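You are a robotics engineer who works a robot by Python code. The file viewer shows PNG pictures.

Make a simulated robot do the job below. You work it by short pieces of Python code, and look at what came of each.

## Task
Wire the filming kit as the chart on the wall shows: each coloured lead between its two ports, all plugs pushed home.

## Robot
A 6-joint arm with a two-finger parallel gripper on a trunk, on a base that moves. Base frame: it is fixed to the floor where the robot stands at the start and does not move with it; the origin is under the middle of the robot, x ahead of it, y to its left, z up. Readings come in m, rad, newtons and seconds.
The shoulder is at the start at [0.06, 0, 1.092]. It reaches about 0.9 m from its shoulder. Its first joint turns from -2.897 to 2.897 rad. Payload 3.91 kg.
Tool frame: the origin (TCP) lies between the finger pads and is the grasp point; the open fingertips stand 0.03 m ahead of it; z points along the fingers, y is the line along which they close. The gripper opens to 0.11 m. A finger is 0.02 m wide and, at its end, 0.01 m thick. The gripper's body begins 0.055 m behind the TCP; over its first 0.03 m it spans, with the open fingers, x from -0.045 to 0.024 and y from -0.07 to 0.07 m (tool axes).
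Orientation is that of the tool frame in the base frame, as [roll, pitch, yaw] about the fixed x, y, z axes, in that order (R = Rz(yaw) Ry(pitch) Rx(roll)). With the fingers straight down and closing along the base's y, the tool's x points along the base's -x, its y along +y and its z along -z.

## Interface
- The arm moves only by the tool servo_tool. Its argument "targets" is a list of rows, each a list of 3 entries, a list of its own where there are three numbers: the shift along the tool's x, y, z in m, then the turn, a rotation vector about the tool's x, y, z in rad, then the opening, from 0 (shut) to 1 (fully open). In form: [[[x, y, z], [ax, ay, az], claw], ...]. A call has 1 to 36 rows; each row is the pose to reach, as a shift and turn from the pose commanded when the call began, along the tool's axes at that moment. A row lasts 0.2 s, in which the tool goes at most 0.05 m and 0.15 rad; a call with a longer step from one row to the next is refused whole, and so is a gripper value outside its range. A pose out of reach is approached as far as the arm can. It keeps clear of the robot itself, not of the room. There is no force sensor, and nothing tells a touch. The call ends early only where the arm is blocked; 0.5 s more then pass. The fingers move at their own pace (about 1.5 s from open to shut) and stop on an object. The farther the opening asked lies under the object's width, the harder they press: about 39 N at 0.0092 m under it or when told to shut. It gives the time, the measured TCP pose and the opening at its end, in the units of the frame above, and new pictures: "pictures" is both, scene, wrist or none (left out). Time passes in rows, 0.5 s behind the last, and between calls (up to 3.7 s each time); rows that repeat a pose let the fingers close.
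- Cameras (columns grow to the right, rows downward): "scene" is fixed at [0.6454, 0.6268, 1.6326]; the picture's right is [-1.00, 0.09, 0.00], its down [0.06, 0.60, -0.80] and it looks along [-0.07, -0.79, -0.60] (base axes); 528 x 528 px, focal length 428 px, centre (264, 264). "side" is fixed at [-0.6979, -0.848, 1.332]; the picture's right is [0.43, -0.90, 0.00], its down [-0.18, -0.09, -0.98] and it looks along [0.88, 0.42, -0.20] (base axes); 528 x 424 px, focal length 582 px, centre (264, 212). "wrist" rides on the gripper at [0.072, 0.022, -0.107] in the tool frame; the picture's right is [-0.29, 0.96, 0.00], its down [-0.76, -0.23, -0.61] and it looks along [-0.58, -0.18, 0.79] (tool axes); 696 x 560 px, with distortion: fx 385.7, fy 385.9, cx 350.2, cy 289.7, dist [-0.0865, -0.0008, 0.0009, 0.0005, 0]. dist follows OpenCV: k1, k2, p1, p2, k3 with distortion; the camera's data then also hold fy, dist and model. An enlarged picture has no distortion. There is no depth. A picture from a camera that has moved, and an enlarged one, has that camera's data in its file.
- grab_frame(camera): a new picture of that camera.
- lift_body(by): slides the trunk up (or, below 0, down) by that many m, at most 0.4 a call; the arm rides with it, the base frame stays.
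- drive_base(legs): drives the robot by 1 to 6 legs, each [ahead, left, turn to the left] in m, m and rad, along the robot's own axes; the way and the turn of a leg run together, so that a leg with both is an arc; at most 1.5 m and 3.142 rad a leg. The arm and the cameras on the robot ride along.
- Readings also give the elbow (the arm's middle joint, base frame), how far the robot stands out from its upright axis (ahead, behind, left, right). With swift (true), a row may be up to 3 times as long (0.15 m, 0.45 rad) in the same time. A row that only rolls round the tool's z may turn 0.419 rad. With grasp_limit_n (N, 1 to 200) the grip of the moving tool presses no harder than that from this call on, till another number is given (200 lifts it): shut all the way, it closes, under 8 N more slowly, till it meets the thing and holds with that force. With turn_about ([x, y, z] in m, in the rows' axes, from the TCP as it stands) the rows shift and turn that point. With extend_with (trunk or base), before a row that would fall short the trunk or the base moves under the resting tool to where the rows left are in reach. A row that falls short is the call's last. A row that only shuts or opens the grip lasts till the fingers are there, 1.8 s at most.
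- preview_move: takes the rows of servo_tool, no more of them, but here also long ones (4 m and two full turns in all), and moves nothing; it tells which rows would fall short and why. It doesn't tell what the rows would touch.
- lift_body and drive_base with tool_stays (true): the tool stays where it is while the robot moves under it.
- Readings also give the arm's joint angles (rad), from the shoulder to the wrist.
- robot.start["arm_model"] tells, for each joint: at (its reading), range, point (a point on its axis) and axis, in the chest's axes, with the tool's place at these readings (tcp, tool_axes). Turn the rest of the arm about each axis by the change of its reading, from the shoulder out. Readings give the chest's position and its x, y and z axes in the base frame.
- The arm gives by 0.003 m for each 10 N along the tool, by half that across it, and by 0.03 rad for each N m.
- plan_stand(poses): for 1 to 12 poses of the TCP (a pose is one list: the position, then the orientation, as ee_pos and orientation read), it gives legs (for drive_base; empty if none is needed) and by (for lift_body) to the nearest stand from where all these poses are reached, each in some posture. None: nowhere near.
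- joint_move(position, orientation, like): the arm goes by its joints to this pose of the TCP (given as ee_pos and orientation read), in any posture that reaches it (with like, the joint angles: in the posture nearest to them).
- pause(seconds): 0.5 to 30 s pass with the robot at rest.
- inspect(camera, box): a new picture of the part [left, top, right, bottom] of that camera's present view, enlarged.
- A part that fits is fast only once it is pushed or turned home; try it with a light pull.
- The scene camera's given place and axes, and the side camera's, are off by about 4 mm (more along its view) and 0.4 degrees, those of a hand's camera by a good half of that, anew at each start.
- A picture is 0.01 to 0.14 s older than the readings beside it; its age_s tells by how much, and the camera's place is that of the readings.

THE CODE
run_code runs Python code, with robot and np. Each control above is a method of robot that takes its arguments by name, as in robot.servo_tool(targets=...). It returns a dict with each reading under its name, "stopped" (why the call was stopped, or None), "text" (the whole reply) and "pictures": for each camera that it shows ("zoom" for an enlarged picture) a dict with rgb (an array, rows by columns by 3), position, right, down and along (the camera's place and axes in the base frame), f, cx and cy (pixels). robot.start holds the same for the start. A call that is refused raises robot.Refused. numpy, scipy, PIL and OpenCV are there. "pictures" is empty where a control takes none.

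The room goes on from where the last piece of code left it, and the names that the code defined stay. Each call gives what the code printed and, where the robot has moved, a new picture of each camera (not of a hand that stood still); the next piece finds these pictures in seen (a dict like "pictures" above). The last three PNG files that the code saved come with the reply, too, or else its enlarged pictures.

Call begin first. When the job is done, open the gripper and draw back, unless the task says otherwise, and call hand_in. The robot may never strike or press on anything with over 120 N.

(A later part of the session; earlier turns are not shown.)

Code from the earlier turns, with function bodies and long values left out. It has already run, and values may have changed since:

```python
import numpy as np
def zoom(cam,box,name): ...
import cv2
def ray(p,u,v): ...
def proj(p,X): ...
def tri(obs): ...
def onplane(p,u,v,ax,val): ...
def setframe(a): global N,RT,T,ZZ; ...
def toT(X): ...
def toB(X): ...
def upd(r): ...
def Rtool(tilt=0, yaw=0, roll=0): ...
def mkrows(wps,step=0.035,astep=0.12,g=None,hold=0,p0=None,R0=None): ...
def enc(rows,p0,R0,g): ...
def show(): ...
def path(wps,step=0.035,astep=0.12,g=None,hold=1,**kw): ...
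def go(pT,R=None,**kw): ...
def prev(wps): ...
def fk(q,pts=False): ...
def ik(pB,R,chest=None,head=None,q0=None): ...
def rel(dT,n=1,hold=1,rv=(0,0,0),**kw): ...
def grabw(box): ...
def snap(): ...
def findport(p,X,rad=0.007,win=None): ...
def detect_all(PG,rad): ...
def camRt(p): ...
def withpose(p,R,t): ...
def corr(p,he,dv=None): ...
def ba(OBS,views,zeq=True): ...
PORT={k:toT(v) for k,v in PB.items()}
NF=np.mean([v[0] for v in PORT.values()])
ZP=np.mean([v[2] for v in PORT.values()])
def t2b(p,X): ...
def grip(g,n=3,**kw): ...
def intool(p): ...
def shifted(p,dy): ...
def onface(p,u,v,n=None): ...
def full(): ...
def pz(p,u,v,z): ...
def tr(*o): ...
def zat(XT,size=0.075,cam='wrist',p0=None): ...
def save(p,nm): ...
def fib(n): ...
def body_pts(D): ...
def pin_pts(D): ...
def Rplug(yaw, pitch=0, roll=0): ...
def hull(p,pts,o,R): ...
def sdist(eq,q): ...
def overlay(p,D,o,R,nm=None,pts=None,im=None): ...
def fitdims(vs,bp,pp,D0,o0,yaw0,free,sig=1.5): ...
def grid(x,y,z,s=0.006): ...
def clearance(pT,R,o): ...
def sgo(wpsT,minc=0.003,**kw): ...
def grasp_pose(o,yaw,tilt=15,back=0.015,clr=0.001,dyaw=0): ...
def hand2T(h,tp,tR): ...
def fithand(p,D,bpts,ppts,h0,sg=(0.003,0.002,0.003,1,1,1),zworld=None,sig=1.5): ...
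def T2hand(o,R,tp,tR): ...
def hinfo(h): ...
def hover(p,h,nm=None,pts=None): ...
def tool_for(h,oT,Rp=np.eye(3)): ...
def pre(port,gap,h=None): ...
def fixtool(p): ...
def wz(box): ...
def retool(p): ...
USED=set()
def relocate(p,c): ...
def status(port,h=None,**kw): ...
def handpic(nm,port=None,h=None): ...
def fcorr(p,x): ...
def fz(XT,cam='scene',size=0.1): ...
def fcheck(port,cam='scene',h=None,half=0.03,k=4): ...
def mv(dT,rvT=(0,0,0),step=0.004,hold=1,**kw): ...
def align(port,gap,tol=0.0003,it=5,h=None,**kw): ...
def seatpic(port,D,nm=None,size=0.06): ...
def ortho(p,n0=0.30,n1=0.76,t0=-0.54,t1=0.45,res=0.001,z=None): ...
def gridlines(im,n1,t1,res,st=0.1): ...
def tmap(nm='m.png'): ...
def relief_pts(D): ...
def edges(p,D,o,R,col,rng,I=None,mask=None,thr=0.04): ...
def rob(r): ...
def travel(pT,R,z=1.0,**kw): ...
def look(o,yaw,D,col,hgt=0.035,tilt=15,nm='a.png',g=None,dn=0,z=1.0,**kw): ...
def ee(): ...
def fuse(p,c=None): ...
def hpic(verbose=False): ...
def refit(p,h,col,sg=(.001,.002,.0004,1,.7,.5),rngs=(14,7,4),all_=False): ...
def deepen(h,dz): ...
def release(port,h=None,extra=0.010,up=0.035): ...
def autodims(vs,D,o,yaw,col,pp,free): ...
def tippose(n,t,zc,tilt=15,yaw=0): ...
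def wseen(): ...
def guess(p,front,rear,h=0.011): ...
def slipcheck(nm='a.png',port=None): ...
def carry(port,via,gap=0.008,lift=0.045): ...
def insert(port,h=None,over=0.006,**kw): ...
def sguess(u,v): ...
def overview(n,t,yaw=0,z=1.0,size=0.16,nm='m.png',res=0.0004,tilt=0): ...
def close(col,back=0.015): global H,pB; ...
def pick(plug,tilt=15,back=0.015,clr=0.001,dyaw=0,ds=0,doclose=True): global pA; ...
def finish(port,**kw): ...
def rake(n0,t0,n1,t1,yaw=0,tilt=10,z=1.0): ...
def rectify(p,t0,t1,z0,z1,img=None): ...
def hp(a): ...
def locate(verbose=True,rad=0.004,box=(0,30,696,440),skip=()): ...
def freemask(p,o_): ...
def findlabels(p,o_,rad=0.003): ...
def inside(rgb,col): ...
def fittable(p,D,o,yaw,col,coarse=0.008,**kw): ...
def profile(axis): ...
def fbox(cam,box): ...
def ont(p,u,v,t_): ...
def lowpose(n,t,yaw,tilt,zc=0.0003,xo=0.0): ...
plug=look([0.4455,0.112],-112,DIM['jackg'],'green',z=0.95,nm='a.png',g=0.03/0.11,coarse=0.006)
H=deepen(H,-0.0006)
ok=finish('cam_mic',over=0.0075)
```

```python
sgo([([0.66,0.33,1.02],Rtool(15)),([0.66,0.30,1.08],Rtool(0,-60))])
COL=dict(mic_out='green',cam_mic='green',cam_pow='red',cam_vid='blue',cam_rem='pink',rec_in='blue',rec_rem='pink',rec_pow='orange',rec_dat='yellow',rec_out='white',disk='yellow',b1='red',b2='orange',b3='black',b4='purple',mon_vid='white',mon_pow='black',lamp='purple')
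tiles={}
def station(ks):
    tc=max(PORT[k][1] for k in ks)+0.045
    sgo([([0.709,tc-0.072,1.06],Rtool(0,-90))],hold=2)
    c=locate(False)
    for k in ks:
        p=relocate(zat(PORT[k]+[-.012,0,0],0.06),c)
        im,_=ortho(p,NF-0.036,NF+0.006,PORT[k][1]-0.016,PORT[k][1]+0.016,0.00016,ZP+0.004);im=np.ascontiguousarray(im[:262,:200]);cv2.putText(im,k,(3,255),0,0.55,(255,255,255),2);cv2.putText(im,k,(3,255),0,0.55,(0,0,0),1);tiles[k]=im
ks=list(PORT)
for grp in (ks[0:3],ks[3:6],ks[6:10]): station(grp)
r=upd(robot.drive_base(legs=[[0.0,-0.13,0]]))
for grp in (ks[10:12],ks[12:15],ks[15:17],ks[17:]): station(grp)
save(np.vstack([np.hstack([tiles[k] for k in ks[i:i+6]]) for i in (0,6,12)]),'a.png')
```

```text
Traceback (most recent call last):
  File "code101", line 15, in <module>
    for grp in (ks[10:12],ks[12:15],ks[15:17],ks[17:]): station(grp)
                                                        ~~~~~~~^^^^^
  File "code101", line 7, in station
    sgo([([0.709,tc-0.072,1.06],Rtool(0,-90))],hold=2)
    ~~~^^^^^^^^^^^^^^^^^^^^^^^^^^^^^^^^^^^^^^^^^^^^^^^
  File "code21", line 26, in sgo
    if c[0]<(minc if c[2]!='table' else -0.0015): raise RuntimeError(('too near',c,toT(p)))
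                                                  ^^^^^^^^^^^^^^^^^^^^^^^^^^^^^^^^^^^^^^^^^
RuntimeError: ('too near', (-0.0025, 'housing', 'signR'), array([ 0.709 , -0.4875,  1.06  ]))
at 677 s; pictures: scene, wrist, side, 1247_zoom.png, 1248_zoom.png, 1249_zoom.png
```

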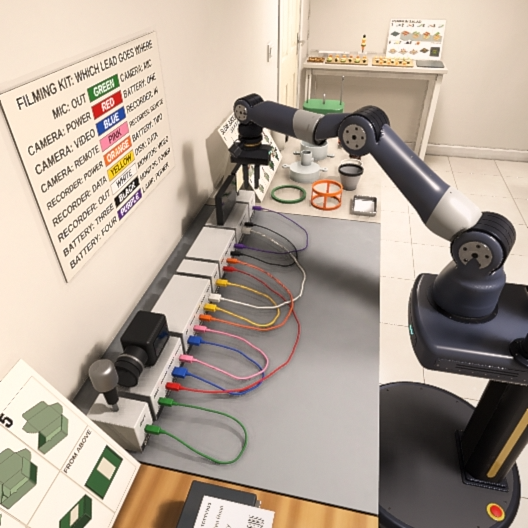

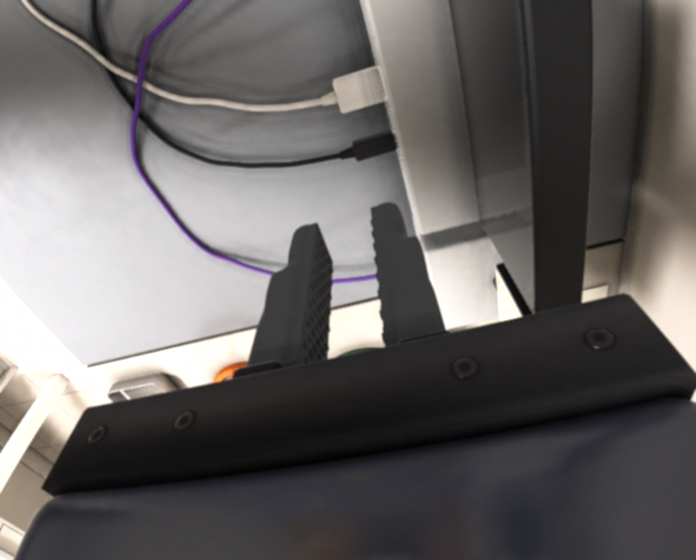

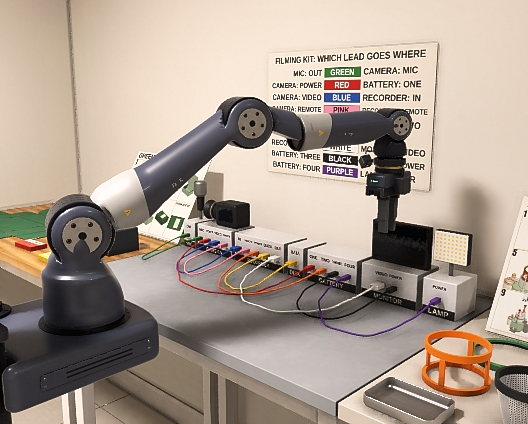

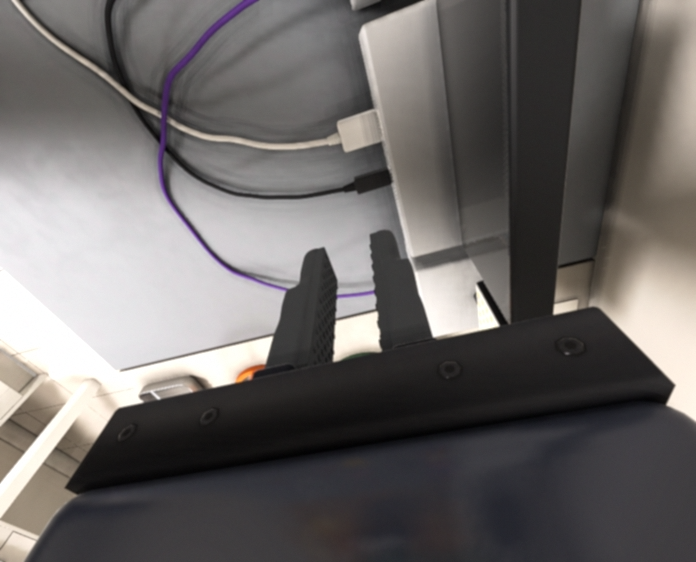

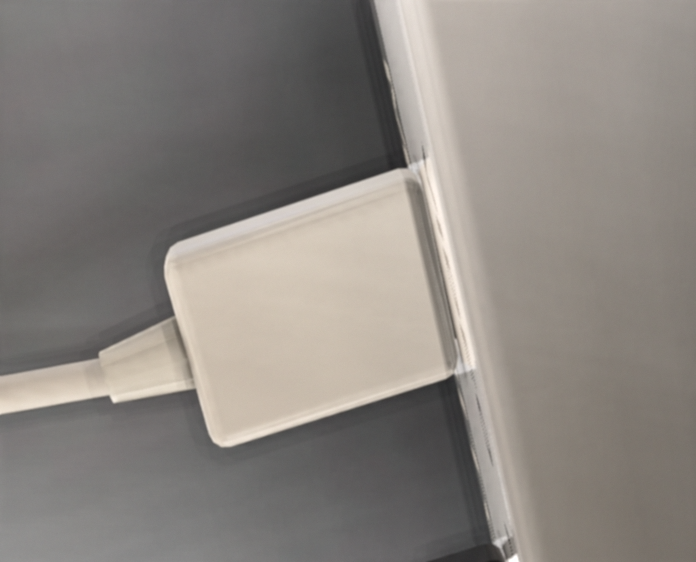

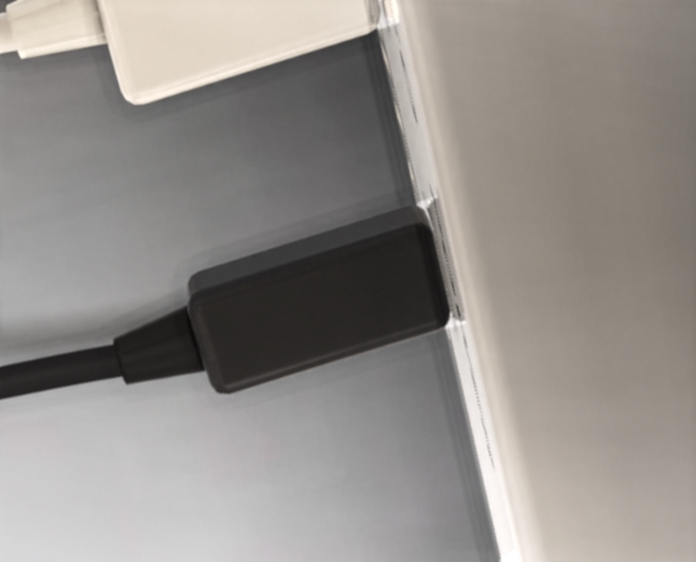

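```python
sgo([([0.705,-0.41,1.06],Rtool(0,-90))],hold=2);c=locate(False);k='lamp'
p=relocate(zat(PORT[k]+[-.012,0,0],0.06),c);im,_=ortho(p,NF-0.036,NF+0.006,PORT[k][1]-0.016,PORT[k][1]+0.016,0.00016,ZP+0.004);im=np.ascontiguousarray(im[:262,:200]);cv2.putText(im,k,(3,255),0,0.55,(255,255,255),2);tiles[k]=im
save(np.vstack([np.hstack([tiles[k] for k in ks[i:i+6]]) for i in (0,6,12)]),'a.png')
sgo([([0.55,-0.30,1.17],Rtool(0,-30))],hold=1);grip(1.0,3)
sgo([([0.36,-0.38,1.20],Rtool(0,-30))],hold=2);show()
za_=zoom('side',[170,215,340,320],'b.png');zb_=zoom('side',[290,240,480,360],'c.png')
```

```text
t=685.2 T [ 0.3588 -0.3819  1.1997] zax [-0.0013 -0.0022 -1.    ] xax [-0.866   0.5001  0.    ] open 0.1097 q [0.906, 0.251, 0.0, 1.368, -0.002, 1.52, -0.375]
at 685 s; pictures: scene, wrist, side, a.png, b.png, c.png
```

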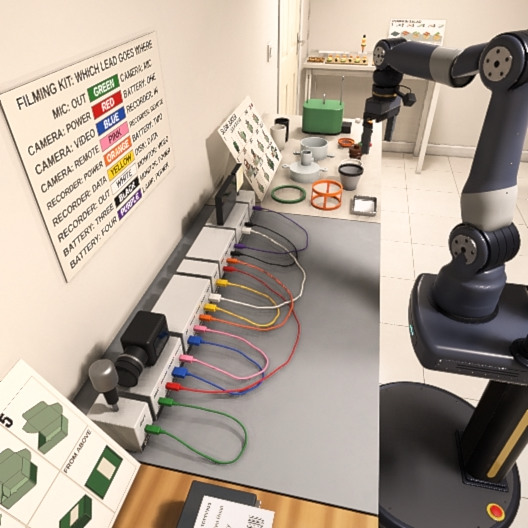

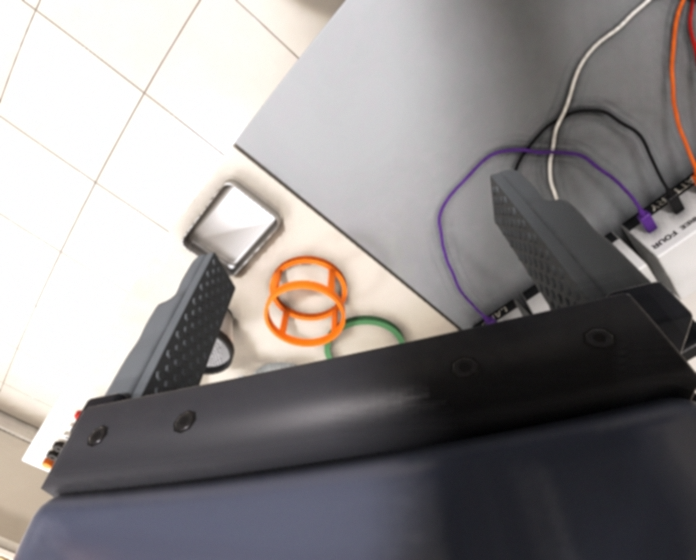

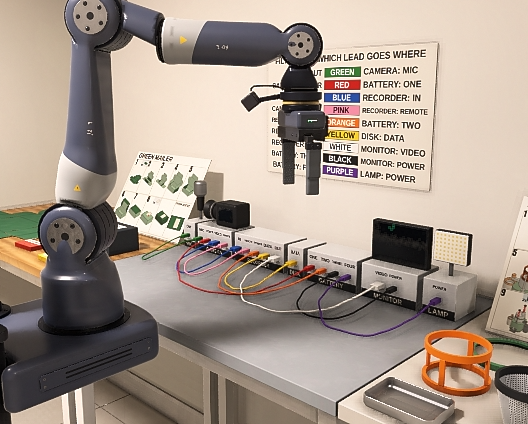

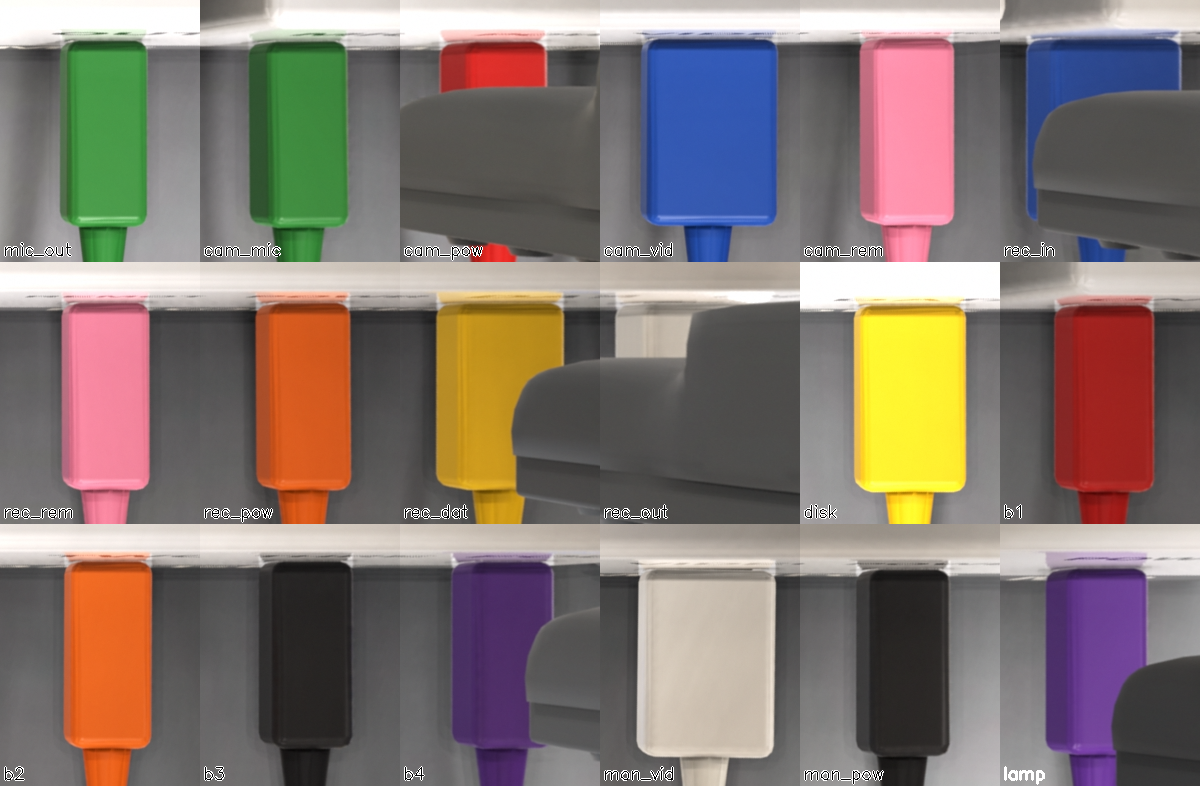

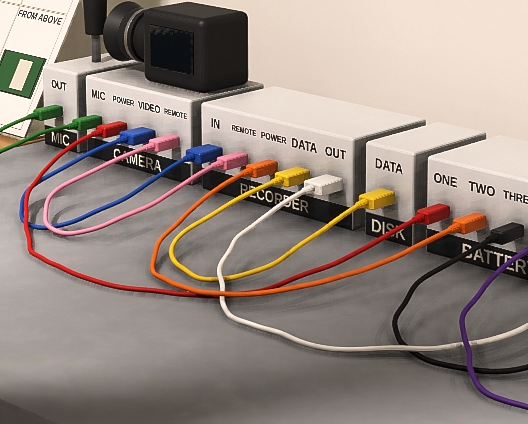

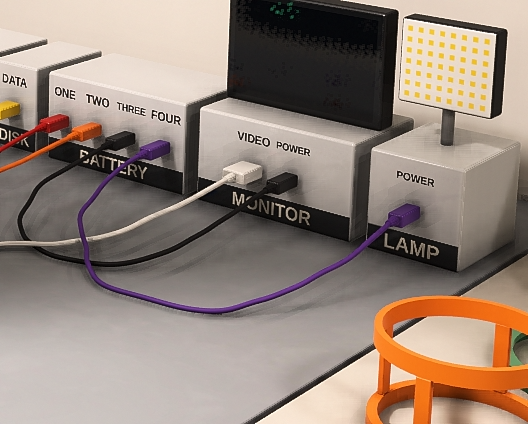

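Request:
hand_in()

```text
Handed in.
```

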